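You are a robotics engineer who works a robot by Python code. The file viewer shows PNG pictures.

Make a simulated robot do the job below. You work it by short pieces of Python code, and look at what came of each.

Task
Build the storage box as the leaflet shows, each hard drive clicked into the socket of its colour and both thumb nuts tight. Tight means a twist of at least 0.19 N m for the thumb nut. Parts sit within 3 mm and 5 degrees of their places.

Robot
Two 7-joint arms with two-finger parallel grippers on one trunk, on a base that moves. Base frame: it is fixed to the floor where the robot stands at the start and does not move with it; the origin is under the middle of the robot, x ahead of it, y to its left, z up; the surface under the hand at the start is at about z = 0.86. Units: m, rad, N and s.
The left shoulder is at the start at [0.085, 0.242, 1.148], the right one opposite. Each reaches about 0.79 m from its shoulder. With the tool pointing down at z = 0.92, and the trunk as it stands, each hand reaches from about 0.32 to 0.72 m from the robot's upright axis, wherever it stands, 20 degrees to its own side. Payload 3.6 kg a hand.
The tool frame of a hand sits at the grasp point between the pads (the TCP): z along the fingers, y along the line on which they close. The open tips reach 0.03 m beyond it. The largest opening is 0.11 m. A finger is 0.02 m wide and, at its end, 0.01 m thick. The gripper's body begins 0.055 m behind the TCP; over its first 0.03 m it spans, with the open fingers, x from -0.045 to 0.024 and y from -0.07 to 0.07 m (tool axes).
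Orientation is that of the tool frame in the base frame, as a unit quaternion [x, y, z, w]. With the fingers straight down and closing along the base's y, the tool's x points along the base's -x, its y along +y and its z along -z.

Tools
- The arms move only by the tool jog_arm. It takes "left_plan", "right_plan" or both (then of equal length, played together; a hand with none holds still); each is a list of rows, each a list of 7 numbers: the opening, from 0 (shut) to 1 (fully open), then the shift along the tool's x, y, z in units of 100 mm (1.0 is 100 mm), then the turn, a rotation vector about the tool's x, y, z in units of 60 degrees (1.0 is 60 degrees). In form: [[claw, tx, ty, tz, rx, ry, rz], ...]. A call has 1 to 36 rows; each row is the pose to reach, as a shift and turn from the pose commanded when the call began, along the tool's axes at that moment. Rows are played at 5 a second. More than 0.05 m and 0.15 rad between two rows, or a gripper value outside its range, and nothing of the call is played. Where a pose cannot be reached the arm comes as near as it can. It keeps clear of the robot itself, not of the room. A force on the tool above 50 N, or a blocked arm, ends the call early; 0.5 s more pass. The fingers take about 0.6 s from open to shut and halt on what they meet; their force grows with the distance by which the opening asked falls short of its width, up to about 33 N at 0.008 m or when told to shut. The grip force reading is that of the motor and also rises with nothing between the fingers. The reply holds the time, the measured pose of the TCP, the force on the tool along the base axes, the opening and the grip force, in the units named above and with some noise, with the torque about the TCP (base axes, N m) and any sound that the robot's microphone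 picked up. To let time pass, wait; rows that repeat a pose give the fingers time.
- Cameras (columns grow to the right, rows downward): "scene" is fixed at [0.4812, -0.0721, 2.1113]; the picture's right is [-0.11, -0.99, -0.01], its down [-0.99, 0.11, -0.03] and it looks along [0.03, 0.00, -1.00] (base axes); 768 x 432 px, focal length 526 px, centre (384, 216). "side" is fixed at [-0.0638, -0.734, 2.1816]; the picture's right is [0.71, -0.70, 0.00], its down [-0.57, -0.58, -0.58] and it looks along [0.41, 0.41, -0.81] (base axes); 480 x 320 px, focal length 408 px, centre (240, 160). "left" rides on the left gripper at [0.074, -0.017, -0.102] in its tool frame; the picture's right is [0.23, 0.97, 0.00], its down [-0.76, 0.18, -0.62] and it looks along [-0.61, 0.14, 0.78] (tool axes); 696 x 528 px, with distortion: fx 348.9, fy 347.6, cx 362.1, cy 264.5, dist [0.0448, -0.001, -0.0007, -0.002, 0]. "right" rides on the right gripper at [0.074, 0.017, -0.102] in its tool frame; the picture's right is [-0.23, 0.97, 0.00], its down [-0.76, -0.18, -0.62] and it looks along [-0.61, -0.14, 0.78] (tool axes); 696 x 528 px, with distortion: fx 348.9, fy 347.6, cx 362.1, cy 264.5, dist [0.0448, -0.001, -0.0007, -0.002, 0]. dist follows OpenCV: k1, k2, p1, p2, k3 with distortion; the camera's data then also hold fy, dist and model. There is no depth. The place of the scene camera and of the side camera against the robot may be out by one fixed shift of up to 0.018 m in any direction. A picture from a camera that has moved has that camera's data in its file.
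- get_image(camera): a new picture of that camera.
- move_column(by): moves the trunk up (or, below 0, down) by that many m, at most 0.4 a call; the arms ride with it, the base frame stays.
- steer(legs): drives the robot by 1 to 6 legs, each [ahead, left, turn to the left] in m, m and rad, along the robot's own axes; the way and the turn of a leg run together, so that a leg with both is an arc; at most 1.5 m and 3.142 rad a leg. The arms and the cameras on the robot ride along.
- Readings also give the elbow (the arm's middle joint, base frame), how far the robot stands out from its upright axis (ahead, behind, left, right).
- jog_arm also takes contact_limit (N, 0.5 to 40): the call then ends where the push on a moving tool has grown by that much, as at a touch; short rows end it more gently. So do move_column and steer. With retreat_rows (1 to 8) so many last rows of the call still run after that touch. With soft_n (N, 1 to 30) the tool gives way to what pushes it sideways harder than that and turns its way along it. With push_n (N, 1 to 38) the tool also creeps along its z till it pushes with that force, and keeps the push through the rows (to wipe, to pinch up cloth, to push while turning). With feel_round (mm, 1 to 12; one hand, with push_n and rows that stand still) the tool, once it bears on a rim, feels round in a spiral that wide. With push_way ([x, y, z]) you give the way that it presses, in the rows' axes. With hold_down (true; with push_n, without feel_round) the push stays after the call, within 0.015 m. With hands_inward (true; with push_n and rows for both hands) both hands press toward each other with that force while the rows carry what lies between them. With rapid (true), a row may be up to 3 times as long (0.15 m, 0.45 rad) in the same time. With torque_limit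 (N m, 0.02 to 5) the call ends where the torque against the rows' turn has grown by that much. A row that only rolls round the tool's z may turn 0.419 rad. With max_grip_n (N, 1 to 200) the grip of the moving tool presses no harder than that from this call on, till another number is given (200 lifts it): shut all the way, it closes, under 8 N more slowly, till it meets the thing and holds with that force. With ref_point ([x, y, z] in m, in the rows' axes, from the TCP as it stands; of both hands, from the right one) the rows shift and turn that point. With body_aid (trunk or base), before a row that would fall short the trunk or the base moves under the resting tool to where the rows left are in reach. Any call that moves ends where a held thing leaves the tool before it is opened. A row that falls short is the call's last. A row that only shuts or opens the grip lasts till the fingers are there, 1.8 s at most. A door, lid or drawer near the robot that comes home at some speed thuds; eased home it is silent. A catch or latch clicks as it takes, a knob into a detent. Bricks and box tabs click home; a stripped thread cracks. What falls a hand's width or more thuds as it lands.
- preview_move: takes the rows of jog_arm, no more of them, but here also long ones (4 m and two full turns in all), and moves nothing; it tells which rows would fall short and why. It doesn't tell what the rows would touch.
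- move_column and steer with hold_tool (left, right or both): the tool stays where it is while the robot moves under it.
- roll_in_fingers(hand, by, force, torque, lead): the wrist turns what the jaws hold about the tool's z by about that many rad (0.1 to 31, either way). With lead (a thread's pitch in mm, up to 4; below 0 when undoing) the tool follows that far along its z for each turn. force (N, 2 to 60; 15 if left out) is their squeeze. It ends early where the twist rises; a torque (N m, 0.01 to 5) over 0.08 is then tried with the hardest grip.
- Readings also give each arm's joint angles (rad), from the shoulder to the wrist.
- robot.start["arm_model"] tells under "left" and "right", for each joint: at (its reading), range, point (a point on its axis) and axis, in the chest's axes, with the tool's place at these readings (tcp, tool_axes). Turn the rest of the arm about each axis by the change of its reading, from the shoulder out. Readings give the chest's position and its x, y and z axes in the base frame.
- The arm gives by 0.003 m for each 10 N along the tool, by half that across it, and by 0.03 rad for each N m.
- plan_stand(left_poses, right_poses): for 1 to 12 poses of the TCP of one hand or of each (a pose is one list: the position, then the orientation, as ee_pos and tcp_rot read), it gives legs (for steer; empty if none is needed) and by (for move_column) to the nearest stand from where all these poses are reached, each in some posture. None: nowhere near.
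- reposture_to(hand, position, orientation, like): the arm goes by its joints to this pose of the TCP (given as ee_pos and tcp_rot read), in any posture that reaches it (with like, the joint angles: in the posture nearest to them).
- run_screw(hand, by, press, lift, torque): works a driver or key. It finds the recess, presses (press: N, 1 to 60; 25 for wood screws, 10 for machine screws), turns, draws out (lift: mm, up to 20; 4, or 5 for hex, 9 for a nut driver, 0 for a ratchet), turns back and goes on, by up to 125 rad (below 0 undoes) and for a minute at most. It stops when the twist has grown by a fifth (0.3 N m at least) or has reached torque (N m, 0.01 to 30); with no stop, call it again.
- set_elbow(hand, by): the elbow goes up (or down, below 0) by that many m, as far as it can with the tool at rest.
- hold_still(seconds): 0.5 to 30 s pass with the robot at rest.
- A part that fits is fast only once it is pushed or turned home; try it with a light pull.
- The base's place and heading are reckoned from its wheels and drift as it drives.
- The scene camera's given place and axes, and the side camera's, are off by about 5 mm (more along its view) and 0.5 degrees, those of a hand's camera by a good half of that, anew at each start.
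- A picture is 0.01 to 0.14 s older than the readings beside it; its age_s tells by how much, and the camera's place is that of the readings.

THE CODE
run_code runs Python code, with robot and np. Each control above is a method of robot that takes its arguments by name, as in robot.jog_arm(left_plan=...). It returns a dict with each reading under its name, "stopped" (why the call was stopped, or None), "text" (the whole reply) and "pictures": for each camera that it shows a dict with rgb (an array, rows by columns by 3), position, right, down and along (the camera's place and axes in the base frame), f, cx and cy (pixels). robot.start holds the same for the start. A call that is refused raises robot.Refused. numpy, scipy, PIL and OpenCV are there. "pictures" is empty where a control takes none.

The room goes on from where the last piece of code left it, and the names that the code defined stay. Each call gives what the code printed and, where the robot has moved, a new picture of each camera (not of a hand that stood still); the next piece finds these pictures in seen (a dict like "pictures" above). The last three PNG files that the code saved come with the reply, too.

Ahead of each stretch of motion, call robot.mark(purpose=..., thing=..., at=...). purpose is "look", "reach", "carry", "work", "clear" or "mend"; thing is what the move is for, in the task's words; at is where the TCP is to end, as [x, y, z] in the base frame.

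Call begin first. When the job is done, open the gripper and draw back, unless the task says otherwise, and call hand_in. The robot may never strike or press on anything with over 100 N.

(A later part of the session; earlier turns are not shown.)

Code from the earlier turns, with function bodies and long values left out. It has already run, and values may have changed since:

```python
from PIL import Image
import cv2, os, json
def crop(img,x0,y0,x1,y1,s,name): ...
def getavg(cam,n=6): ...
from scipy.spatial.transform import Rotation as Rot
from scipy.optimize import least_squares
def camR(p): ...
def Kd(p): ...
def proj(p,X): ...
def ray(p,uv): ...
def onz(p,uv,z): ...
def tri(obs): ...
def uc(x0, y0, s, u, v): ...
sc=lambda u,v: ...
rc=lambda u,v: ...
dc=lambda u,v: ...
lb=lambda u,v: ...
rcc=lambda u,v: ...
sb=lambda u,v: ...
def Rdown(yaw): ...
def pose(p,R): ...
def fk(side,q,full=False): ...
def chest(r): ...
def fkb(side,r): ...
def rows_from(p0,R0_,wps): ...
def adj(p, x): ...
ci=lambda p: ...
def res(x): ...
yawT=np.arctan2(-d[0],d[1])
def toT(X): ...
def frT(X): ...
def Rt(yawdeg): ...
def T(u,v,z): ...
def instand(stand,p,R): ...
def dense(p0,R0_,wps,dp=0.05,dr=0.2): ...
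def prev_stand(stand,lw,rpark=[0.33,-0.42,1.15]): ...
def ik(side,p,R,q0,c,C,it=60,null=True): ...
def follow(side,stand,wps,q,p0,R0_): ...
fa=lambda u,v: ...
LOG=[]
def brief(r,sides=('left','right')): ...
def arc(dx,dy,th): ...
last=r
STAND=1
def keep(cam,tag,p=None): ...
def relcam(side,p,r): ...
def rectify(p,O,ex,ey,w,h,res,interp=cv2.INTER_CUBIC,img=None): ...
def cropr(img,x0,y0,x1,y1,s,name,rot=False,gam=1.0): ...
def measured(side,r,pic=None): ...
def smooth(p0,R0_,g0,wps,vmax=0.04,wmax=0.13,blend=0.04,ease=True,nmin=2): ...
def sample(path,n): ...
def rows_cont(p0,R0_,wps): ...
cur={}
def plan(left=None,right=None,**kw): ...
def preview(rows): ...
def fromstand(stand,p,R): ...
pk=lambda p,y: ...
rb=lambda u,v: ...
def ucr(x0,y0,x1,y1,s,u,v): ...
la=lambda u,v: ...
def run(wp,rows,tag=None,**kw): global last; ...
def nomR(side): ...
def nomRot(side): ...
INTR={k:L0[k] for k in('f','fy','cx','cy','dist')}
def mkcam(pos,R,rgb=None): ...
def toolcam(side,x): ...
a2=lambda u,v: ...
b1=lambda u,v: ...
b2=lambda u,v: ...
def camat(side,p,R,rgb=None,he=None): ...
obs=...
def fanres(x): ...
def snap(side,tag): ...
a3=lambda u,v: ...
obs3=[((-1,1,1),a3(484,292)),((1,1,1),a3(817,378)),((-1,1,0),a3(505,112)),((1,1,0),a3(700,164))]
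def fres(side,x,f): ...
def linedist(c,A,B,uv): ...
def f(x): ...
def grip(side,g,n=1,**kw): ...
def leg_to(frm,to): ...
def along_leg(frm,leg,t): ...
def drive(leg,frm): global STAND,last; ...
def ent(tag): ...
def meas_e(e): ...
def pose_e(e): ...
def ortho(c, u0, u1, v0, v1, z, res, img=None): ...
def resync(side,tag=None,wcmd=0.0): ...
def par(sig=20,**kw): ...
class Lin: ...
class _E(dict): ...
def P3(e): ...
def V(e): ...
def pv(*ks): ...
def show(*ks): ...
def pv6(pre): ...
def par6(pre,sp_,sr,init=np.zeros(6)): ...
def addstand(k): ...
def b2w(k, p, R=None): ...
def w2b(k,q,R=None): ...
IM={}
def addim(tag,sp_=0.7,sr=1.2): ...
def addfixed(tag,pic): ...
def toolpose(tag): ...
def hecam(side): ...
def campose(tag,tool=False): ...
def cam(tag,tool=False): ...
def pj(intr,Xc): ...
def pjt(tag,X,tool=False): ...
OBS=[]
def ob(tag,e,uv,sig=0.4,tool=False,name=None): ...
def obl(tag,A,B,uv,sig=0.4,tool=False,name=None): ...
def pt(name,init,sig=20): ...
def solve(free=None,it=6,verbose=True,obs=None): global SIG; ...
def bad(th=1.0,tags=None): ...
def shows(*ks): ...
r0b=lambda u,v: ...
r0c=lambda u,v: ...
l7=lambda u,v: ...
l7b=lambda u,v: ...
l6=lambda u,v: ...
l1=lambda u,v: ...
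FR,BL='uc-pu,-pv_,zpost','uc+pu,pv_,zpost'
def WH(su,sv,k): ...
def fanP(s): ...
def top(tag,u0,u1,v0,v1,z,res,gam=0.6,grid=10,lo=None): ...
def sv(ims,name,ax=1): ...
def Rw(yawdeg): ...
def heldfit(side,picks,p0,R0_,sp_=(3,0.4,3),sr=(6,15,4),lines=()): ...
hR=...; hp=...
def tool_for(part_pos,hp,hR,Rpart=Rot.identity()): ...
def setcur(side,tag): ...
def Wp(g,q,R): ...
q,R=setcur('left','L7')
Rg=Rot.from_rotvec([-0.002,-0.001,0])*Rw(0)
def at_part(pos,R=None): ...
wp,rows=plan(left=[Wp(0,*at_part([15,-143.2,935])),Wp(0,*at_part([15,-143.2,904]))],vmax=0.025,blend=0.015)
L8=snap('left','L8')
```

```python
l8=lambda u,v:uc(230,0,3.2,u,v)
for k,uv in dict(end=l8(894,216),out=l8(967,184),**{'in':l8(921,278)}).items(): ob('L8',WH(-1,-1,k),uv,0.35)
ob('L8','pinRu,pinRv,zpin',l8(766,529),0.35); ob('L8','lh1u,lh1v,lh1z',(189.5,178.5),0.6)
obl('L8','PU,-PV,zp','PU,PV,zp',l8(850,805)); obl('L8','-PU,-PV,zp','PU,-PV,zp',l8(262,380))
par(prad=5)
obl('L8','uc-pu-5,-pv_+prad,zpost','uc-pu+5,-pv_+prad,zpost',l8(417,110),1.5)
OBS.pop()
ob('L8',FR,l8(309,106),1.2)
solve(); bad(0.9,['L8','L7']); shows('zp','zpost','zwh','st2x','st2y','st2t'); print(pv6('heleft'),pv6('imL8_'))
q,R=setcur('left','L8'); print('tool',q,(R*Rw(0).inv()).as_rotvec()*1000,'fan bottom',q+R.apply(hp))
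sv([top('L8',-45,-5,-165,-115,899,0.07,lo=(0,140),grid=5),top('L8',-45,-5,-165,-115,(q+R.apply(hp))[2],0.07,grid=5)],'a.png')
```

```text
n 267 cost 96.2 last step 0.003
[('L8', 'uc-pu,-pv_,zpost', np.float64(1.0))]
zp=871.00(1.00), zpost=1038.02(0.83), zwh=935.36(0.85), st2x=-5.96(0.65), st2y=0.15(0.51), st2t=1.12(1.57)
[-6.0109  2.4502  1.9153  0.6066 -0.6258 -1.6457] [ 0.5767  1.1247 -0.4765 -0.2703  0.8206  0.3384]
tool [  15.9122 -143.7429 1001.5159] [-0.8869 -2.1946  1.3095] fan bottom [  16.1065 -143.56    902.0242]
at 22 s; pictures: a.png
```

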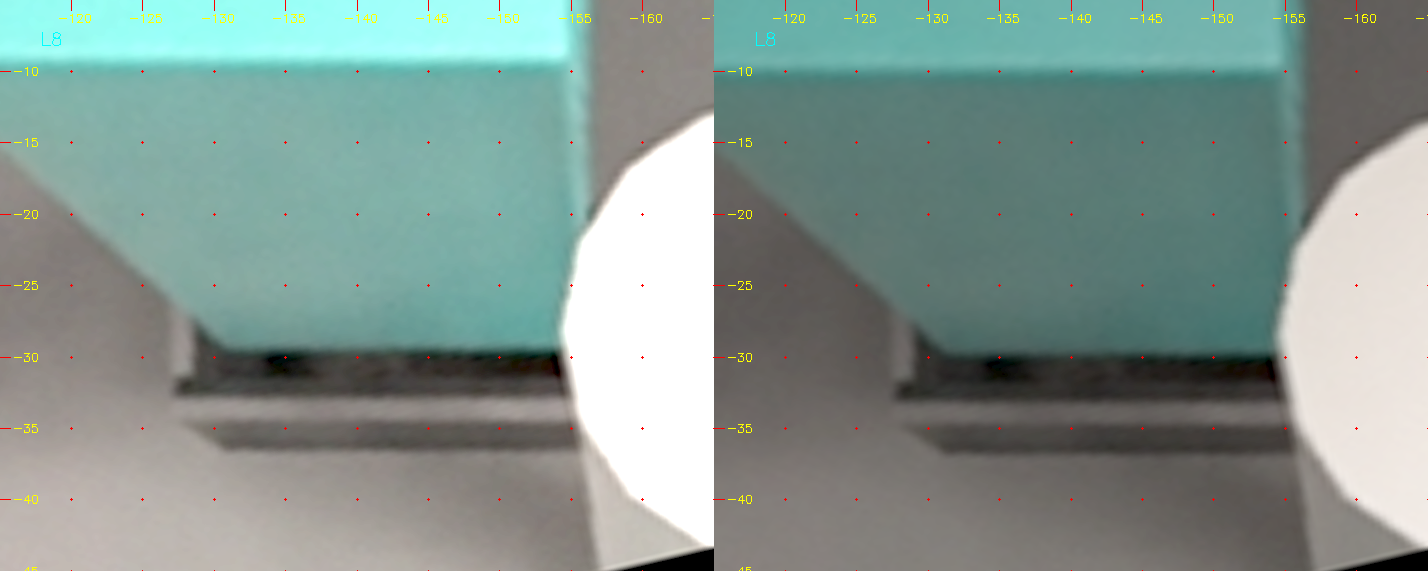

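```python
def lin(side,wps):
    wp={side:wps}; return wp,{side+'_plan':rows_cont(cur[side]['p'],cur[side]['R'],wps)}
def where(side,r=None,hp_=None):
    r=last if r is None else r
    q,R=b2w(STAND,np.array(r[side+'_ee_pos']),Rot.from_quat(r[side+'_tcp_rot']))
    F=Rot.from_euler('z',-yawT).apply(r[side+'_wrist_force']); M=Rot.from_euler('z',-yawT).apply(r[side+'_moment'])
    print('  plate frame: tool',q.round(1),'part',(q+R.apply(hp if hp_ is None else hp_)).round(1),'F',F.round(1),'M',M.round(2))
Rg=R
zs=[900.5,897,892,887,882,877,874,872,870.5,869,868,868]
wp,rows=lin('left',[Wp(0,*at_part([15,-142.8,z])) for z in zs])
r=run(wp,rows,contact_limit=15); where('left')
L9=snap('left','L9'); addim('L9')
```

```text
left meas-cmd [0.1 0.7 4.5] fk-cmd [-2.2  0.3  5. ] rot [-5.   1.6 -1.8]
t 24.4 stopped: None
  left T [  20.6 -142.5  972. ] F [1.3, -2.6, 5.5] M [-0.12, 0.04, -0.12] w 0.0245 gf 32.8 q [ 1.9  -0.26 -1.74  1.19  2.31 -1.72  1.96]
  >> ["left joints allow a turn about the tool's z of: [5.411, -1.396]"]
  plate frame: tool [  14.8 -142.3  972. ] part [  14.8 -142.6  872.5] F [ 1.6 -2.4  5.5] M [-0.12  0.03 -0.12]
at 24 s; pictures: scene, left, side
```

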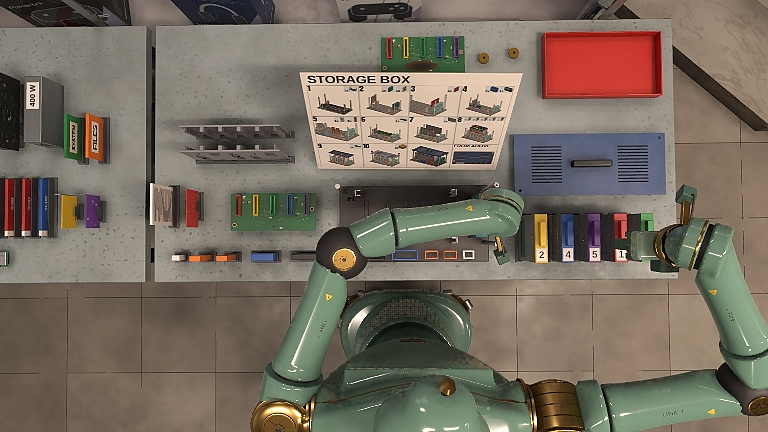

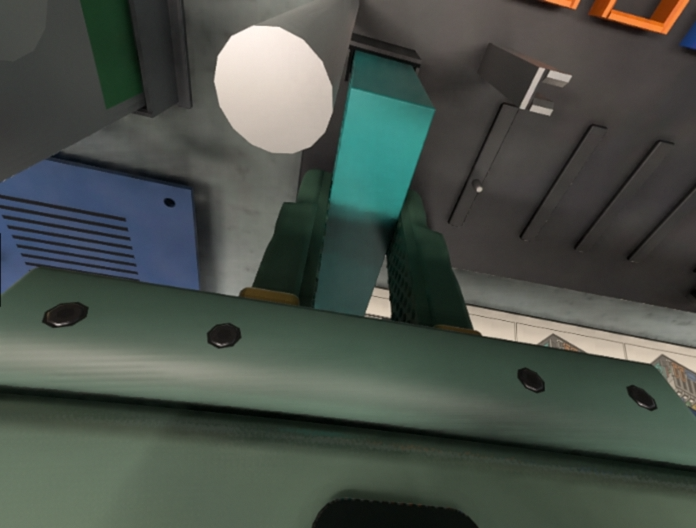

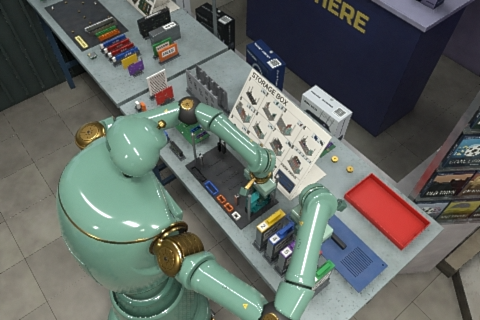

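```python
robot.mark(purpose='work',thing='fan',at=[float(v) for v in w2b(STAND,[15,-142.8,970])])
wp,rows=lin('left',[Wp(0,*at_part([15,-143.0,z])) for z in [866.5,865,865]])
r=run(wp,rows); where('left')
L10=snap('left','L10'); addim('L10')
cropr(L10['rgb'],130,0,696,260,2.6,'a.png',False,0.6)
```

```text
left meas-cmd [0.1 0.9 7.5] fk-cmd [-3.2  0.   7.9] rot [-6.   0.8 -3.3]
t 25.1 stopped: None
  left T [  20.6 -142.5  972. ] F [2.3, -1.8, 12.8] M [-0.1, 0.09, -0.09] w 0.0245 gf 32.8 q [ 1.9  -0.26 -1.74  1.19  2.31 -1.72  1.95]
  >> ["left joints allow a turn about the tool's z of: [5.411, -1.396]"]
  plate frame: tool [  14.8 -142.3  972. ] part [  15.  -142.8  872.5] F [ 2.5 -1.5 12.8] M [-0.11  0.08 -0.09]
at 25 s; pictures: scene, side, a.png
```

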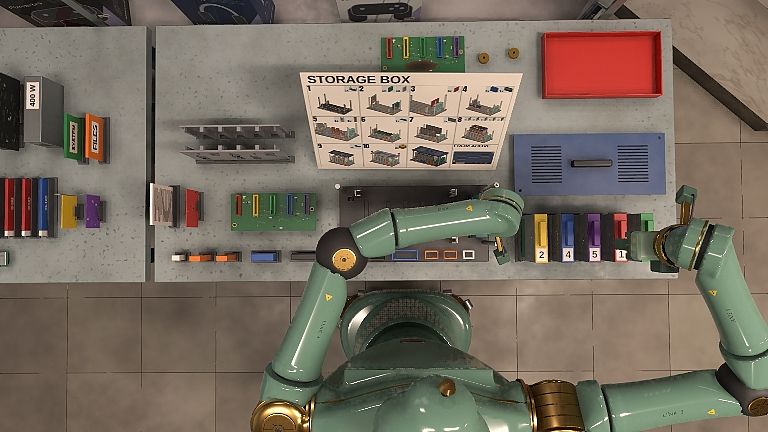

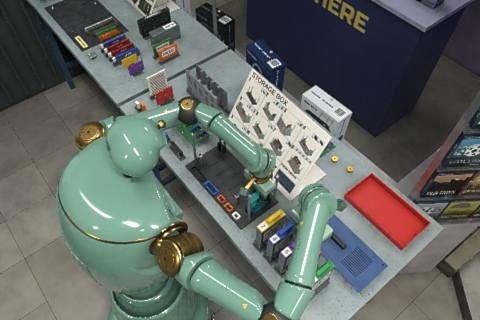

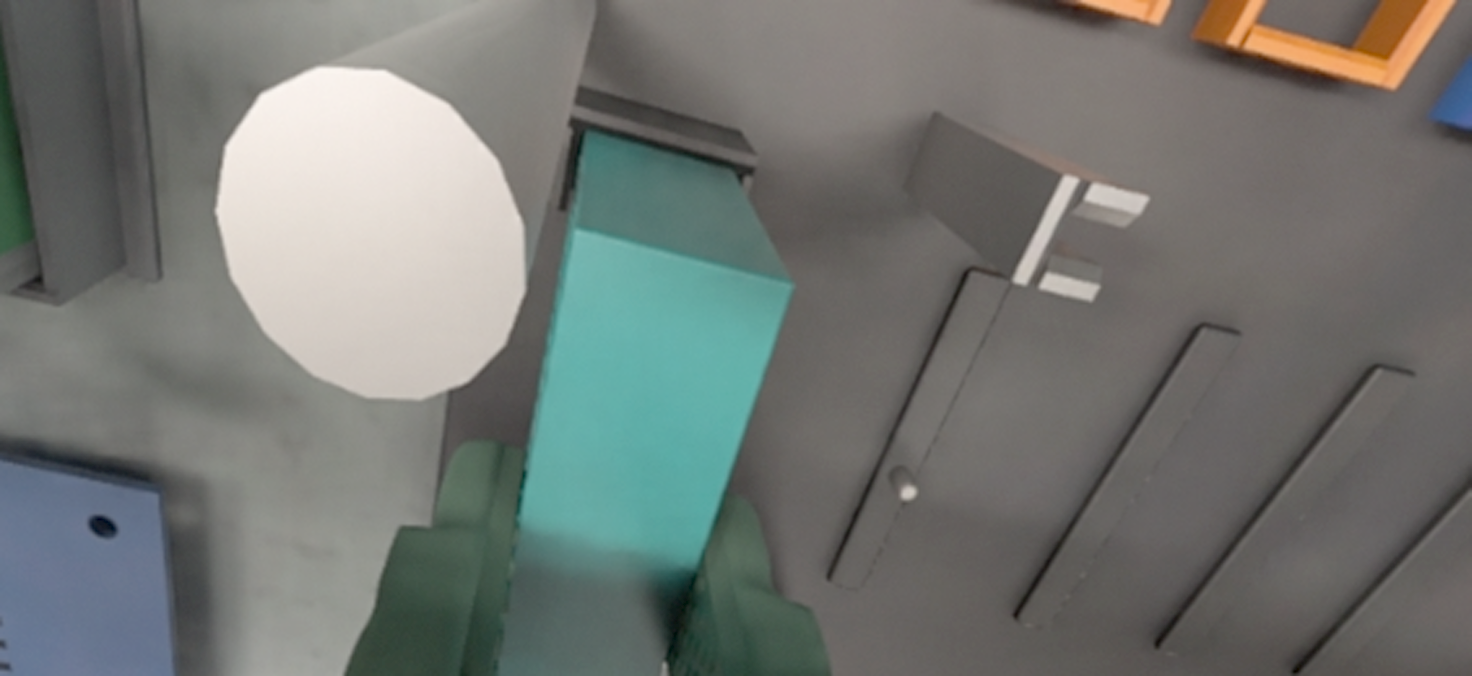

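```python
l10=lambda u,v:uc(130,0,2.6,u,v)
for k,uv in dict(end=l10(1046,229),out=l10(1115,200),**{'in':l10(1069,286)}).items(): ob('L10',WH(-1,-1,k),uv,0.35)
ob('L10','pinRu,pinRv,zpin',l10(908,491),0.35); ob('L10','lh1u,lh1v,lh1z',l10(103,526),0.4)
obl('L10','-PU,-PV,zp','PU,-PV,zp',l10(443,440))
def disc(tag,e,rad,th=None,sig=0.5,n=16,W=6,tool=False):
    """edge points round a bright level disc"""
    g=cv2.cvtColor(IM[tag]['rgb'],cv2.COLOR_RGB2GRAY).astype(np.float32); C=P3(e); Rr=P3(f'{rad},0,0')[0]; cnt=0
    for a in np.arange(n)*2*np.pi/n:
        P=[C[0]+Rr*float(np.cos(a)),C[1]+Rr*float(np.sin(a)),C[2]]; X=V(P)
        uv=pjt(tag,X,tool)[0]; d=pjt(tag,X+[-np.sin(a)*0.01,np.cos(a)*0.01,0],tool)[0]-uv; nn=np.array([-d[1],d[0]])/np.linalg.norm(d)
        if nn@(uv-pjt(tag,V(C),tool)[0])<0: nn=-nn
        s=np.arange(-W,W+0.01,0.25); pts=uv+s[:,None]*nn
        if (pts<1).any() or (pts[:,0]>694).any() or (pts[:,1]>526).any(): continue
        pr=cv2.remap(g,pts[None,:,0].astype(np.float32),pts[None,:,1].astype(np.float32),cv2.INTER_CUBIC)[0]
        gr=-np.convolve(np.gradient(pr),np.ones(5)/5,'same'); i=np.argmax(gr[3:-3])+3
        if gr[i]<2: continue
        OBS.append(dict(tag=tag,P=P,uv=pts[i],n=nn,sig=sig,tool=tool,name='disc',auto=True)); cnt+=1
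    return cnt
OBS[:]=[o for o in OBS if not(o['tag']=='L8' and o['name']==FR)]
ob('L10',FR,l10(372,233),3,name='tmp'); solve(verbose=False); OBS[:]=[o for o in OBS if o['name']!='tmp']
print([disc(t,FR,'prad',W=w) for t,w in(('L10',8),('L8',5),('L7',3))],disc('L1',BL,'prad',W=3))
# foot of the wall holder on the plate, seen from three heights
e=pt('whfoot',(-45,-93,871)); e='whfootu,whfootv,zp'; ob('L10',e,l10(936,111),0.6); ob('L8',e,l8(791,101),0.6); ob('L7',e,l7b(99,157),0.6)
solve(); bad(0.9,['L8','L7','L10']); shows('zp','zpost','zwh','prad','zpin','st2x','st2y','st2t','fz'); print(pv6('heleft'),pv6('imL8_'),pv6('imL10_'))
print([round(o['res'],1) for o in OBS if o['name']=='disc'])
hp,hR=heldfit('left',[((-46,-12.35,92),l7(705,305)),((-46,12.35,92),l7(999,381)),((-46,-12.35,0),l7(725,149)),((-46,12.35,0),l7(897,193))],np.array([0,0,99.5]),Rw(0).inv(),
   lines=[((-46,-12.35,92),(46,-12.35,92),l7(631,700)),((-46,12.35,92),(46,12.35,92),l7(890,700))])
q,R=toolpose('L10'); print(q,q+R.apply(hp)); q,R=toolpose('L3'); print(q,q+R.apply(hp))
```

```text
[16, 12, 16] 16
n 342 cost 115.0 last step 0.002
[('L10', 'uc+-1*whu,vc+-1*whv,zwh', np.float64(1.1))]
zp=871.41(0.96), zpost=1038.48(0.77), zwh=935.69(0.81), prad=5.01(0.03), zpin=885.17(0.87), st2x=-6.02(0.63), st2y=0.15(0.45), st2t=1.26(1.52), fz=28.80(0.68)
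[-5.8621  2.4146  2.059   0.3323 -1.3786 -1.6246] [ 0.6184  1.1415 -0.2871 -0.0288  0.3779  0.0092] [-0.0922  0.0055 -0.7771 -0.0146 -0.4741  0.2844]
[np.float64(-0.2), np.float64(-0.4), np.float64(0.0), np.float64(0.3), np.float64(0.3), np.float64(0.1), np.float64(0.1), np.float64(-0.1), np.float64(-0.3), np.float64(-0.2), np.float64(0.1), np.float64(0.2), np.float64(0.4), np.float64(0.1), np.float64(-0.2), np.float64(-0.2), np.float64(-0.0), np.float64(0.1), np.float64(0.0), np.float64(-0.0), np.float64(-0.0), np.float64(-0.2), np.float64(-0.1), np.float64(-0.0), np.float64(-0.1), np.float64(-0.2), np.float64(-0.1), np.float64(-0.0), np.float64(-0.2), np.float64(0.0), np.float64(-0.3), np.float64(-0.2), np.float64(0.2), np.float64(0.0), np.float64(0.1), np.float64(0.2), np.float64(-0.1), np.float64(0.1), np.float64(0.2), np.float64(0.1), np.float64(-0.0), np.float64(-0.1), np.float64(0.0), np.float64(-0.1), np.float64(0.0), np.float64(0.0), np.float64(-0.0), np.float64(0.1), np.float64(0.0), np.float64(-0.0), np.float64(0.1), np.float64(0.3), np.float64(0.0), np.float64(0.1), np.float64(0.1), np.float64(0.5), np.float64(0.3), np.float64(-0.1), np.float64(-0.1), np.float64(-0.2)]
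held d [-0.3   0.28  0.21 -4.22  1.99 -0.85] res [ 0.1  0.1  0.  -0.1 -0.2 -0.6  0.   0.6 -0.  -0. ]
[  14.1839 -142.3646  971.6741] [  14.7164 -142.7487  871.9641]
[367.5    269.6806 959.7992] [367.5916 269.2296 860.0881]
at 25 s; pictures: none, as the robot has not moved
```

```python
def mark(purpose,thing,q): robot.mark(purpose=purpose,thing=thing,at=[round(float(v),4) for v in w2b(STAND,q)])
def curW(side): return b2w(STAND,cur[side]['p'],cur[side]['R'])
def release(side,thing,g,unload,rise,vmax=0.035,dxy=(0,0)):
    q,R=curW(side); q1=q+[0,0,unload]; q2=q1+[dxy[0],dxy[1],rise]
    mark('clear',thing,q2)
    w=[Wp(cur[side]['g'],q1,R)] if unload else []
    w+=[Wp(g,q1,R)]
    pa=smooth(*Wp(g,q1,R)[1:],g,[Wp(g,q2,R)],vmax=vmax); w+=sample(pa,pa['n'])
    return run(*lin(side,w))
def go(side,wps,thing=None,purpose=None,check=True,tag=None,jog={},**kw):
    wp,rows=plan(**{side:[Wp(*w) for w in wps]},**kw)
    if check:
        t=preview(rows)
        if 'every row' not in t: print('NOT RUN:',t); return None
    if purpose: mark(purpose,thing,wps[-1][1])
    print('rows',len(rows[side+'_plan']))
    r=run(wp,rows,**jog)
    if tag: snap(side,tag); addim(tag)
    return r
r=release('left','fan',0.36,6,60)
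# the commanded pose is now free again: take it from the readings
def sync(side,wc=0.5):
    p,R,pf=measured(side,last,robot.get_image(camera=side)['pictures'][side]); cur[side].update(p=wc*cur[side]['p']+(1-wc)*p,R=R)
snap('left','L11'); addim('L11'); sync('left',0.3)
r=go('left',[(0.36,[15,-135,1105],0),(0.33,[25,200,1110],0),(0.3,[40,540,1100],0),(0.3,[43,567,1055],0)],'filter','reach',tag='L12',blend=[0.04,0.1,0.04])
cropr(IM['L12']['rgb'],150,0,570,330,3.5,'a.png',False,0.7)
```

```text
left meas-cmd [-0.9  2.2  1.7] fk-cmd [-3.   1.6  1.6] rot [ 3.6  0.5 -2.5]
t 26.9 stopped: None
  left T [  19.5 -141.3 1032.2] F [-0.4, -0.3, 0.0] M [-0.02, 0.03, -0.01] w 0.0394 gf 0.0 q [ 2.02 -0.26 -1.68  1.16  2.46 -1.83  1.98]
  >> ["left joints allow a turn about the tool's z of: [5.585, -1.396]"]
rows 22
left meas-cmd [-3.9 -0.4 -3. ] fk-cmd [-4.6 -0.3 -2.4] rot [-3.9  1.6  1.8]
t 31.7 stopped: None
  left T [  45.9  566.  1052. ] F [0.2, -0.2, -0.7] M [0.0, 0.02, -0.03] w 0.0334 gf 0.0 q [ 1.96  1.32 -1.54  1.33  2.4  -2.28  0.85]
  >> ["left joints allow a turn about the tool's z of: [4.189, -2.269]"]
at 32 s; pictures: scene, left, side, a.png
```

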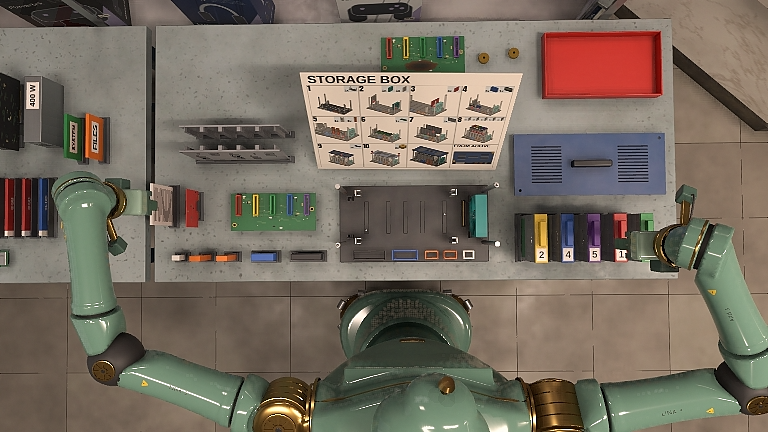

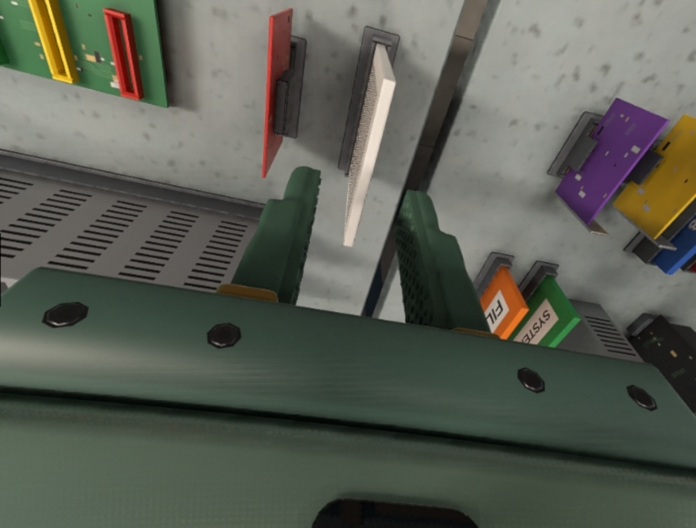

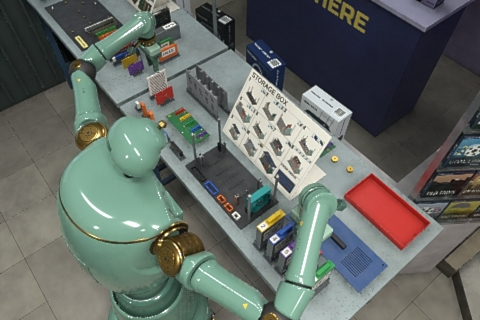

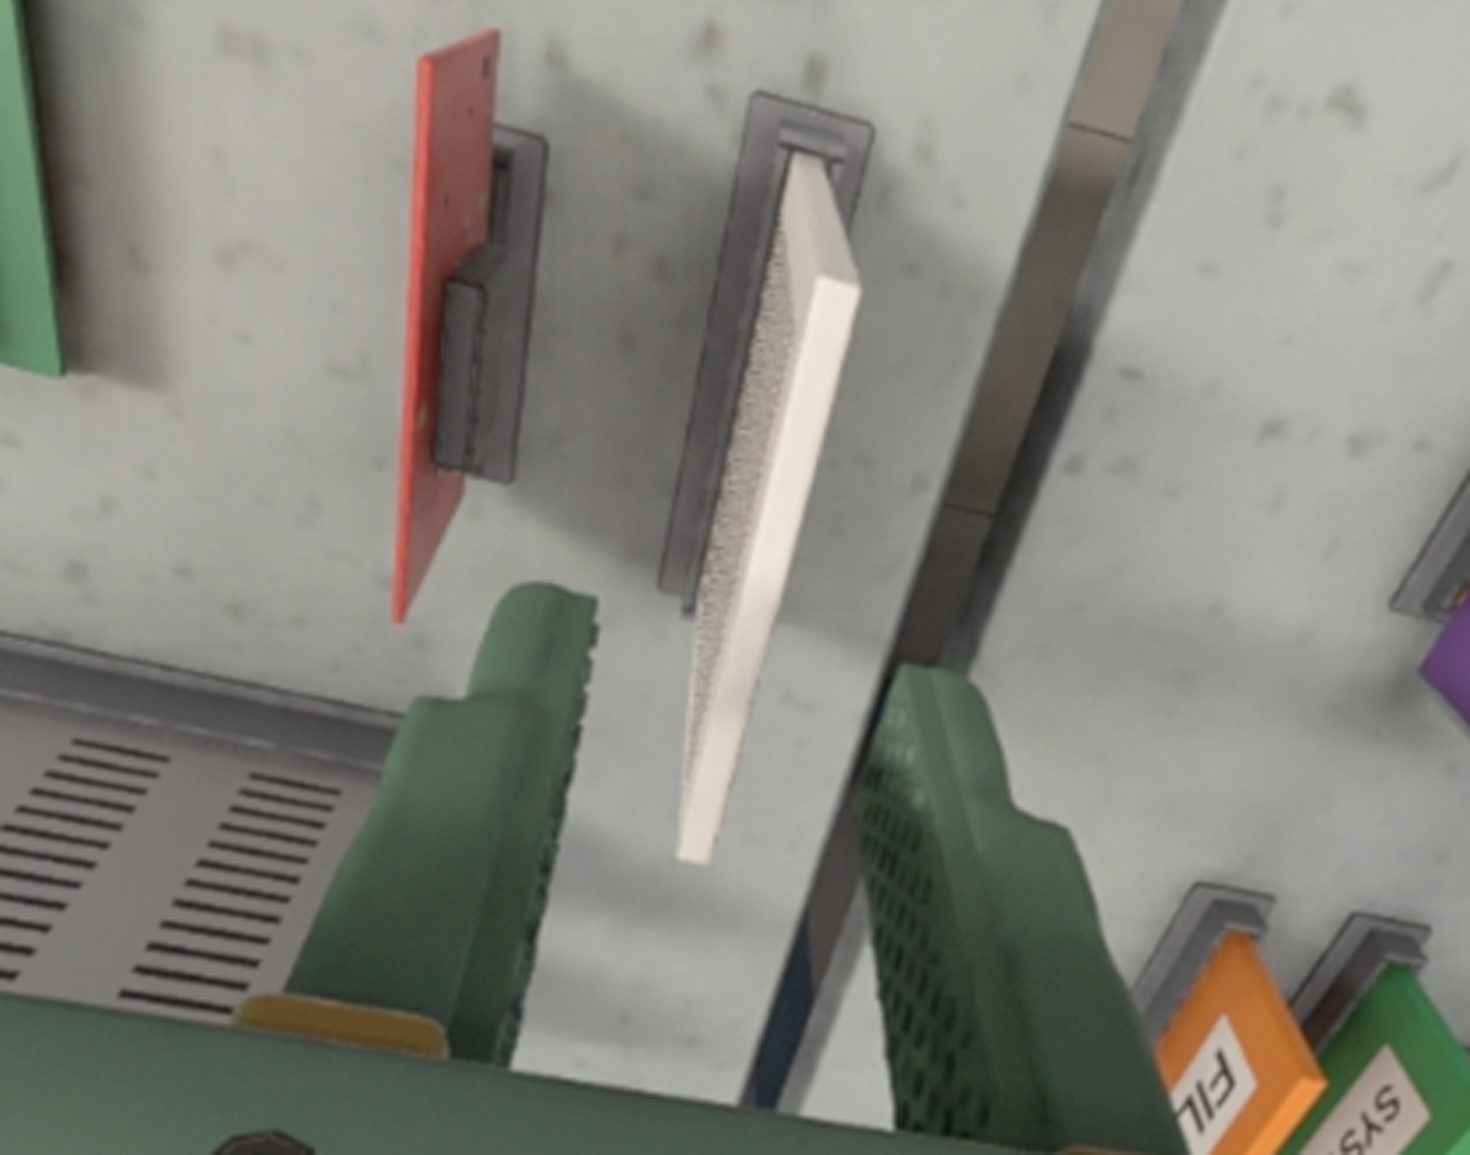

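```python
def skew(v): return np.array([[0,-v[2],v[1]],[v[2],0,-v[0]],[-v[1],v[0],0]])
def kf(side,disp,p,R,meas=True):
    c=cur[side]; F=np.eye(6); F[:3,3:]=-skew(disp); Pm=F@c['P']@F.T+np.diag([0.0001**2]*3+[0.0002**2]*3)
    if meas:
        Rm=np.diag([0.001**2]*3+[0.003**2]*3); K=Pm@np.linalg.inv(Pm+Rm)
        x=K@np.r_[p-c['p'],(R*c['R'].inv()).as_rotvec()]
        c['p']=c['p']+x[:3]; c['R']=Rot.from_rotvec(x[3:])*c['R']; Pm=(np.eye(6)-K)@Pm
    c['P']=Pm
P00=np.diag([0.0012**2]*3+[0.004**2]*3)
for s in cur: cur[s]['P']=P00.copy()
p,R=pose_e(ent('L12')); kf('left',np.array([0.1,0.7,0.02]),p,R)
print(curW('left')[0],(curW('left')[1]*Rw(0).inv()).as_rotvec()*1000)
def run(wp,rows,**kw):
    global last
    r=robot.jog_arm(**rows,**kw); LOG.append(r); last=r
    for s,w in wp.items():
        pic=robot.get_image(camera=s)['pictures'][s]
        p,R=pose_e(dict(cam=s,p=pic,r=r)); g,pc,Rc=w[-1]; disp=np.array(pc)-cur[s]['p']
        F=np.array(r[s+'_wrist_force']); reset=bool(r['stopped']) or any(k in kw for k in('soft_n','push_n'))
        if reset:
            ft=Rc.inv().apply(F); give=Rc.apply(ft*[0.00015,0.00015,0.0003]) if np.linalg.norm(F)>3 else 0
            cur[s].update(p=p-give,R=R if ('soft_n' in kw or 'torque_limit' in kw) else Rc,g=g,P=P00.copy())
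        else:
            cur[s].update(p=np.array(pc),R=Rc,g=g); kf(s,disp,p,R,meas=(np.linalg.norm(F)<3.5 and np.linalg.norm(disp)>0.01))
        q,RW=b2w(STAND,p,R); Tz=Rot.from_euler('z',-yawT)
        print(f"{s} t={r['time_s']} stop={r['stopped']} at",q.round(1),'err',Tz.apply((p-pc)*1000).round(1),'rot',Tz.apply((R*Rc.inv()).as_rotvec()*1000).round(1),'F',Tz.apply(F).round(1),'M',Tz.apply(r[s+'_moment']).round(2),'w',round(r[s+'_width']*1000,1),'gf',r[s+'_gripper_force'])
        print('   q',np.round(r[s+'_joint angles'],2))
    ex=[l for l in r['text'].split('\n') if not any(l.startswith(k) for k in('time_s','left_','right_','trunk','robot x','stands','chest','left joints allow','right joints allow'))]
    if ex: print('  >>',ex)
    return r
l12=lambda u,v:uc(150,0,3.5,u,v)
par(fiu=43,fiv=567,fiU=45,fiV=2.5,fiz=987,cau=37,cav=515,caU=43,caz=930,caz0=875); par(0.2,caV=0.8)
FI=lambda a,b:f'fiu+{a}*fiU,fiv+{b}*fiV,fiz'
for (a,b),uv in {(-1,-1):(820,277),(-1,1):(860,289),(1,-1):(677,858),(1,1):(709,864)}.items(): ob('L12',FI(a,b),l12(*uv))
ob('L0',FI(-1,-1),lb(1316,982),0.6); ob('L0',FI(-1,1),lb(1333,986),0.6); ob('S','fiu-fiU,fiv,fiz',sb(59,574),0.7); ob('S','fiu+fiU,fiv,fiz',sb(59,366),0.7)
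ob('L12','cau-caU,cav,caz',l12(424,57)); ob('L12','cau+caU,cav,caz',l12(398,622)); ob('L12','cau-caU,cav+caV,caz0',l12(499,31),0.6)
ob('L0','cau-caU,cav,caz',lb(1122,820),0.6); ob('L0','cau+caU,cav,caz',lb(1006,999),0.6); ob('L0','cau-caU,cav-caV,caz0',lb(1085,696),0.6); ob('L0','cau+caU,cav-caV,caz0',lb(981,871),0.8)
ob('L12','bu+bU,bv+bV,zb',l12(60,375),0.5)
solve(); bad(0.9,['L12','L0']); shows('fiu','fiv','fiU','fiV','fiz','cau','cav','caU','caz','caz0','zb'); print(pv6('heleft'),pv6('imL12_'),toolpose('L12')[0],curW('left')[0])
```

```text
[  40.0308  566.7261 1052.4421] [-3.2172  0.9763  2.9972]
n 374 cost 123.1 last step 0.002
[('L0', 'fx+1*fa,-1*(27.65000000000', np.float64(1.1)), ('L0', 'fx+-1*fa,1*(19.90000000000', np.float64(-1.4)), ('L0', 'cau+caU,cav-caV,caz0', np.float64(0.9))]
fiu=45.30(0.72), fiv=570.23(0.66), fiU=44.51(0.32), fiV=2.63(0.10), fiz=984.43(1.18), cau=37.90(0.61), cav=511.26(0.56), caU=42.70(0.26), caz=940.14(1.16), caz0=874.95(1.47), zb=879.16(0.87)
[-5.9002  2.3517  2.1064  0.1424 -1.4359 -2.0725] [ 0.2242 -0.0708 -0.3933  0.5658  0.0789  0.1114] [  39.9101  566.3671 1051.8676] [  40.2819  566.7217 1052.4421]
at 32 s; pictures: none, as the robot has not moved
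```

```python
def offs(side,tag):
    q,R=toolpose(tag); qc,Rc=curW(side); return q-qc,R*Rc.inv()
r=go('left',[(0.22,[45.5,570.4,1018],0),(0.16,[45.5,570.4,992.5],0)],tag='L13',check=False,vmax=0.025,blend=0.015)
def overlay(tag,segs,x0,y0,x1,y1,s,gam=0.65,tool=False,pts=()):
    im=cv2.resize(IM[tag]['rgb'][y0:y1,x0:x1],None,fx=s,fy=s,interpolation=cv2.INTER_CUBIC); im=np.ascontiguousarray((255*(im/255.)**gam).astype(np.uint8))
    g=lambda e:V(e) if isinstance(e,str) else np.array(e,float)
    for A,B in segs:
        a,b=g(A),g(B); pp=(pjt(tag,a+np.linspace(0,1,60)[:,None]*(b-a),tool)-[x0,y0]+0.5)*s-0.5
        L=np.r_[0,np.cumsum(np.linalg.norm(np.diff(pp,axis=0),axis=1))]
        if L[-1]>6000: continue
        for l in np.r_[np.arange(0,L[-1],14),L[-1]]:
            cv2.circle(im,(int(round(np.interp(l,L,pp[:,0])*16)),int(round(np.interp(l,L,pp[:,1])*16))),20,(255,0,255),-1,cv2.LINE_AA,4)
    for e in pts:
        p=(pjt(tag,g(e),tool)[0]-[x0,y0]+0.5)*s-0.5; cv2.drawMarker(im,(int(round(p[0])),int(round(p[1]))),(255,0,0),cv2.MARKER_CROSS,9,1)
    return im
def rect(u,v,U,Vv,z):
    c=[f'{u}+{a}*({U}),{v}+{b}*({Vv}),{z}' for a,b in((-1,-1),(-1,1),(1,1),(1,-1))]; return [(c[i],c[(i+1)%4]) for i in range(4)]
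sv([overlay('L13',rect('fiu','fiv','fiU','fiV','fiz')+rect('cau','cav','caU','caV','caz'),190,0,470,330,4)],'a.png')
```

```text
rows 5
left t=33.4 stop=None at [ 47.5 569.4 993.9] err [ 2.  -1.   1.4] rot [-3.9 -0.3  0.9] F [-0.2 -0.1 -0.2] M [0.01 0.04 0.03] w 17.7 gf 0.0
   q [ 1.8   1.32 -1.53  1.33  2.25 -2.04  0.7 ]
at 33 s; pictures: scene, left, side, a.png
```

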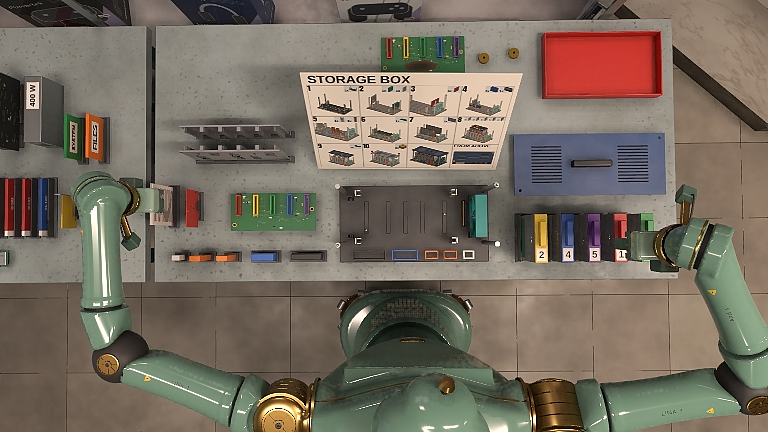

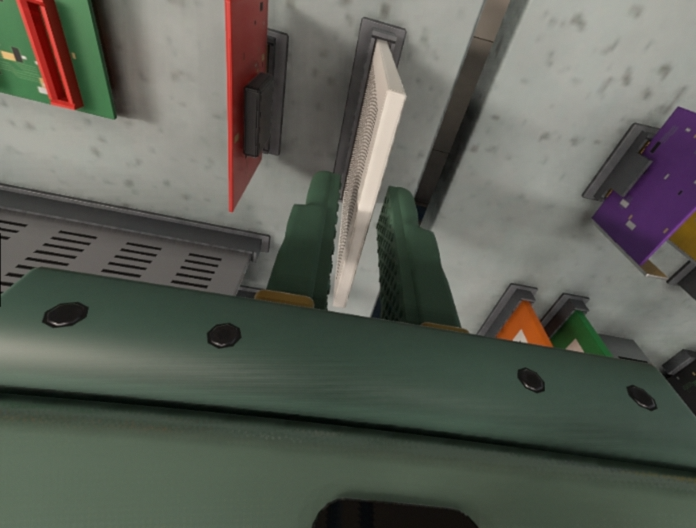

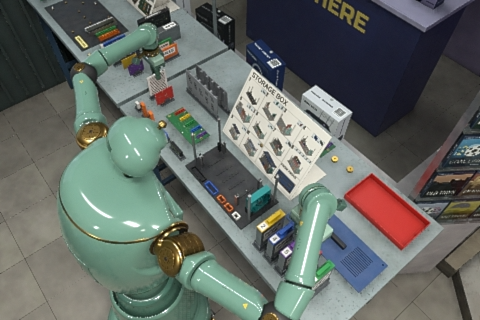

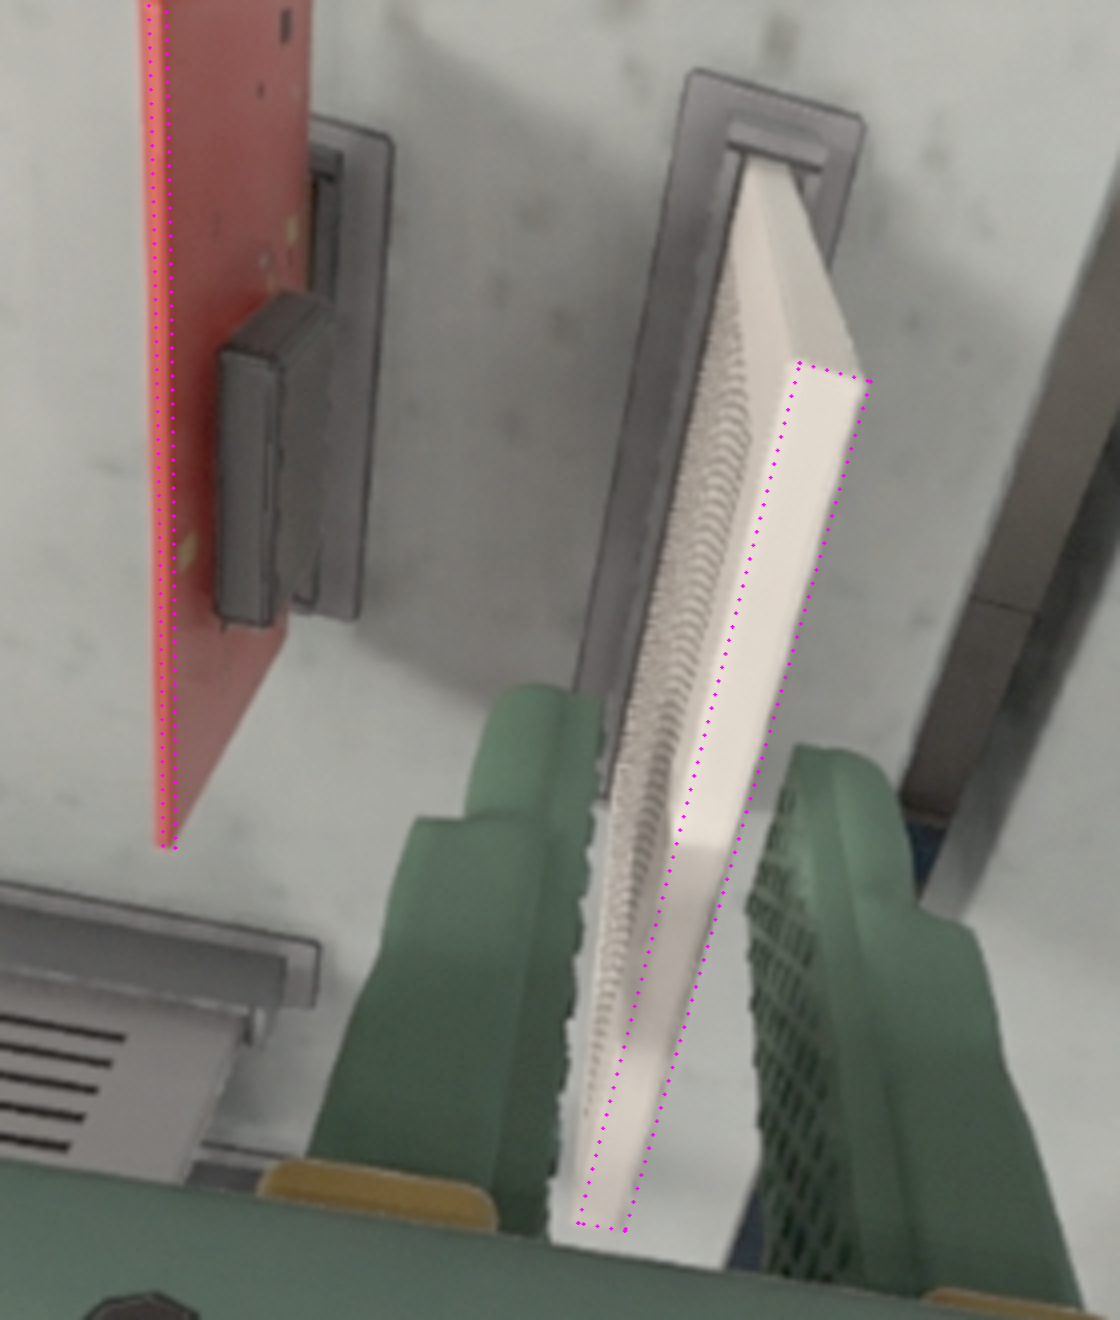

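```python
l13=lambda u,v:uc(190,0,4,u,v)
for (a,b),uv in {(-1,-1):(796,361),(-1,1):(868,379),(1,-1):(576,1227),(1,1):(622,1233)}.items(): ob('L13',FI(a,b),l13(*uv))
ob('L13','cau+caU,cav,caz',l13(164,850)); obl('L13','cau-caU,cav,caz','cau+caU,cav,caz',l13(152,20)); ob('L13','cau+caU,cav+caV,caz0',l13(288,637),0.8)
par(fhz=863)
e=pt('fh1',(-6,560,863)); e='fh1u,fh1v,fhz'; ob('L13',e,l13(692,68),0.5); ob('L12',e,l12(757,90),0.5)
e=pt('fh2',(-6,580,863)); e='fh2u,fh2v,fhz'; ob('L13',e,l13(866,119),0.5); ob('L12',e,l12(876,124),0.5)
par(hsu0=24,hsu1=52,hsv=517,hsz=915)
ob('L13','hsu0,hsv,hsz',l13(276,358),0.6); ob('L13','hsu1,hsv,hsz',l13(268,626),0.6); ob('L13','hsu0,cav+caV,hsz',l13(219,349),0.6); ob('L13','hsu1,cav+caV,hsz',l13(217,621),0.6)
ob('L12','hsu0,hsv,hsz',l12(482,283),0.6); ob('L12','hsu0,cav+caV,hsz',l12(445,278),0.6); ob('L12','hsu1,cav+caV,hsz',l12(436,466),0.6)
solve(); bad(0.9,['L12','L13']); shows('fiu','fiv','fiU','fiV','fiz','cau','cav','caU','caz','caz0','fhz','hsu0','hsu1','hsv','hsz'); print(toolpose('L13')[0],curW('left')[0])
sv([top(t,-50,80,125,170,932,0.15,lo=(0,140)) for t in('R0','L1','L6','L7','L0')],'a.png')
```

```text
n 409 cost 142.1 last step 0.002
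[('L12', 'cau-caU,cav+caV,caz0', np.float64(1.2)), ('L13', 'cau+caU,cav+caV,caz0', np.float64(1.4)), ('L13', 'hsu0,cav+caV,hsz', np.float64(-1.2)), ('L12', 'hsu0,hsv,hsz', np.float64(1.2)), ('L12', 'hsu1,cav+caV,hsz', np.float64(-1.0))]
fiu=45.19(0.68), fiv=570.08(0.56), fiU=44.53(0.31), fiV=2.62(0.06), fiz=984.69(1.08), cau=37.76(0.58), cav=511.25(0.49), caU=42.61(0.23), caz=940.75(1.05), caz0=874.62(1.35), fhz=858.27(13.79), hsu0=26.67(0.63), hsu1=58.43(0.78), hsv=518.00(0.55), hsz=919.76(1.51)
[ 47.5231 569.5381 993.4501] [ 46.3213 570.0067 992.9408]
at 33 s; pictures: a.png
```

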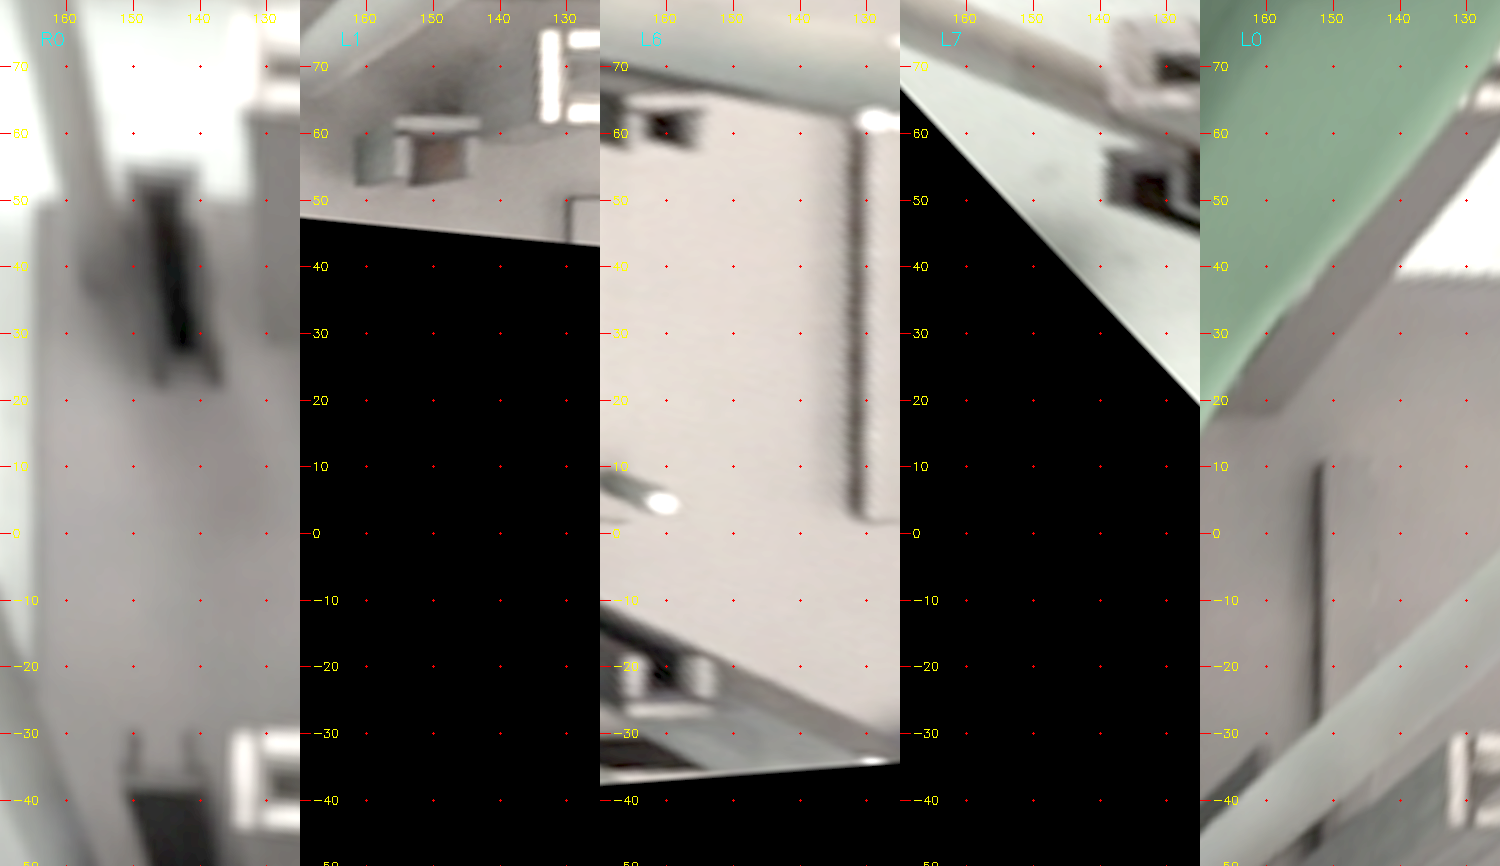

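```python
def nudge(side,d,g,n=1,R=None,**kw):
    q,Rc=curW(side); return run(*lin(side,[Wp(g,q+np.array(d,float),Rc if R is None else R)]*n),**kw)
q,R=curW('left')
r=run(*lin('left',[Wp(0.1,q+[0,0.6,0],R),Wp(0,q+[0,0.6,0],R)]))
snap('left','L14'); addim('L14')
if 0.002<r['left_width']<0.007 and np.linalg.norm(r['left_wrist_force'])<6:
    q,R=curW('left')
    mark('carry','filter',[15,147,1000])
    r=go('left',[(0,q+[0,0,45],R),(0,[30,545,1090],0),(0,[15,380,1085],0),(0,[15,149,1080],0),(0,[15,147,1056],0)],tag='L15',blend=[0.02,0.04,0.05,0.015])
    cropr(IM['L15']['rgb'],60,0,520,330,3.3,'a.png',False,0.6)
```

```text
left t=34.4 stop=None at [ 48.6 569.8 993.6] err [ 2.2 -0.8  0.7] rot [-4.6  1.4  0.3] F [ 0.2 -0.3 -0.3] M [-0.03 -0.01  0.  ] w 5.0 gf 32.5
   q [ 1.8   1.32 -1.53  1.32  2.25 -2.05  0.69]
rows 15
left t=37.8 stop=None at [  16.4  149.1 1054.2] err [ 1.4  2.1 -1.8] rot [1.3 1.4 1.3] F [-0.4 -0.  -0.6] M [ 0.02  0.02 -0.03] w 5.0 gf 33.4
   q [ 2.04  0.66 -1.64  1.95  2.47 -1.95  1.92]
at 38 s; pictures: scene, left, side, a.png
```

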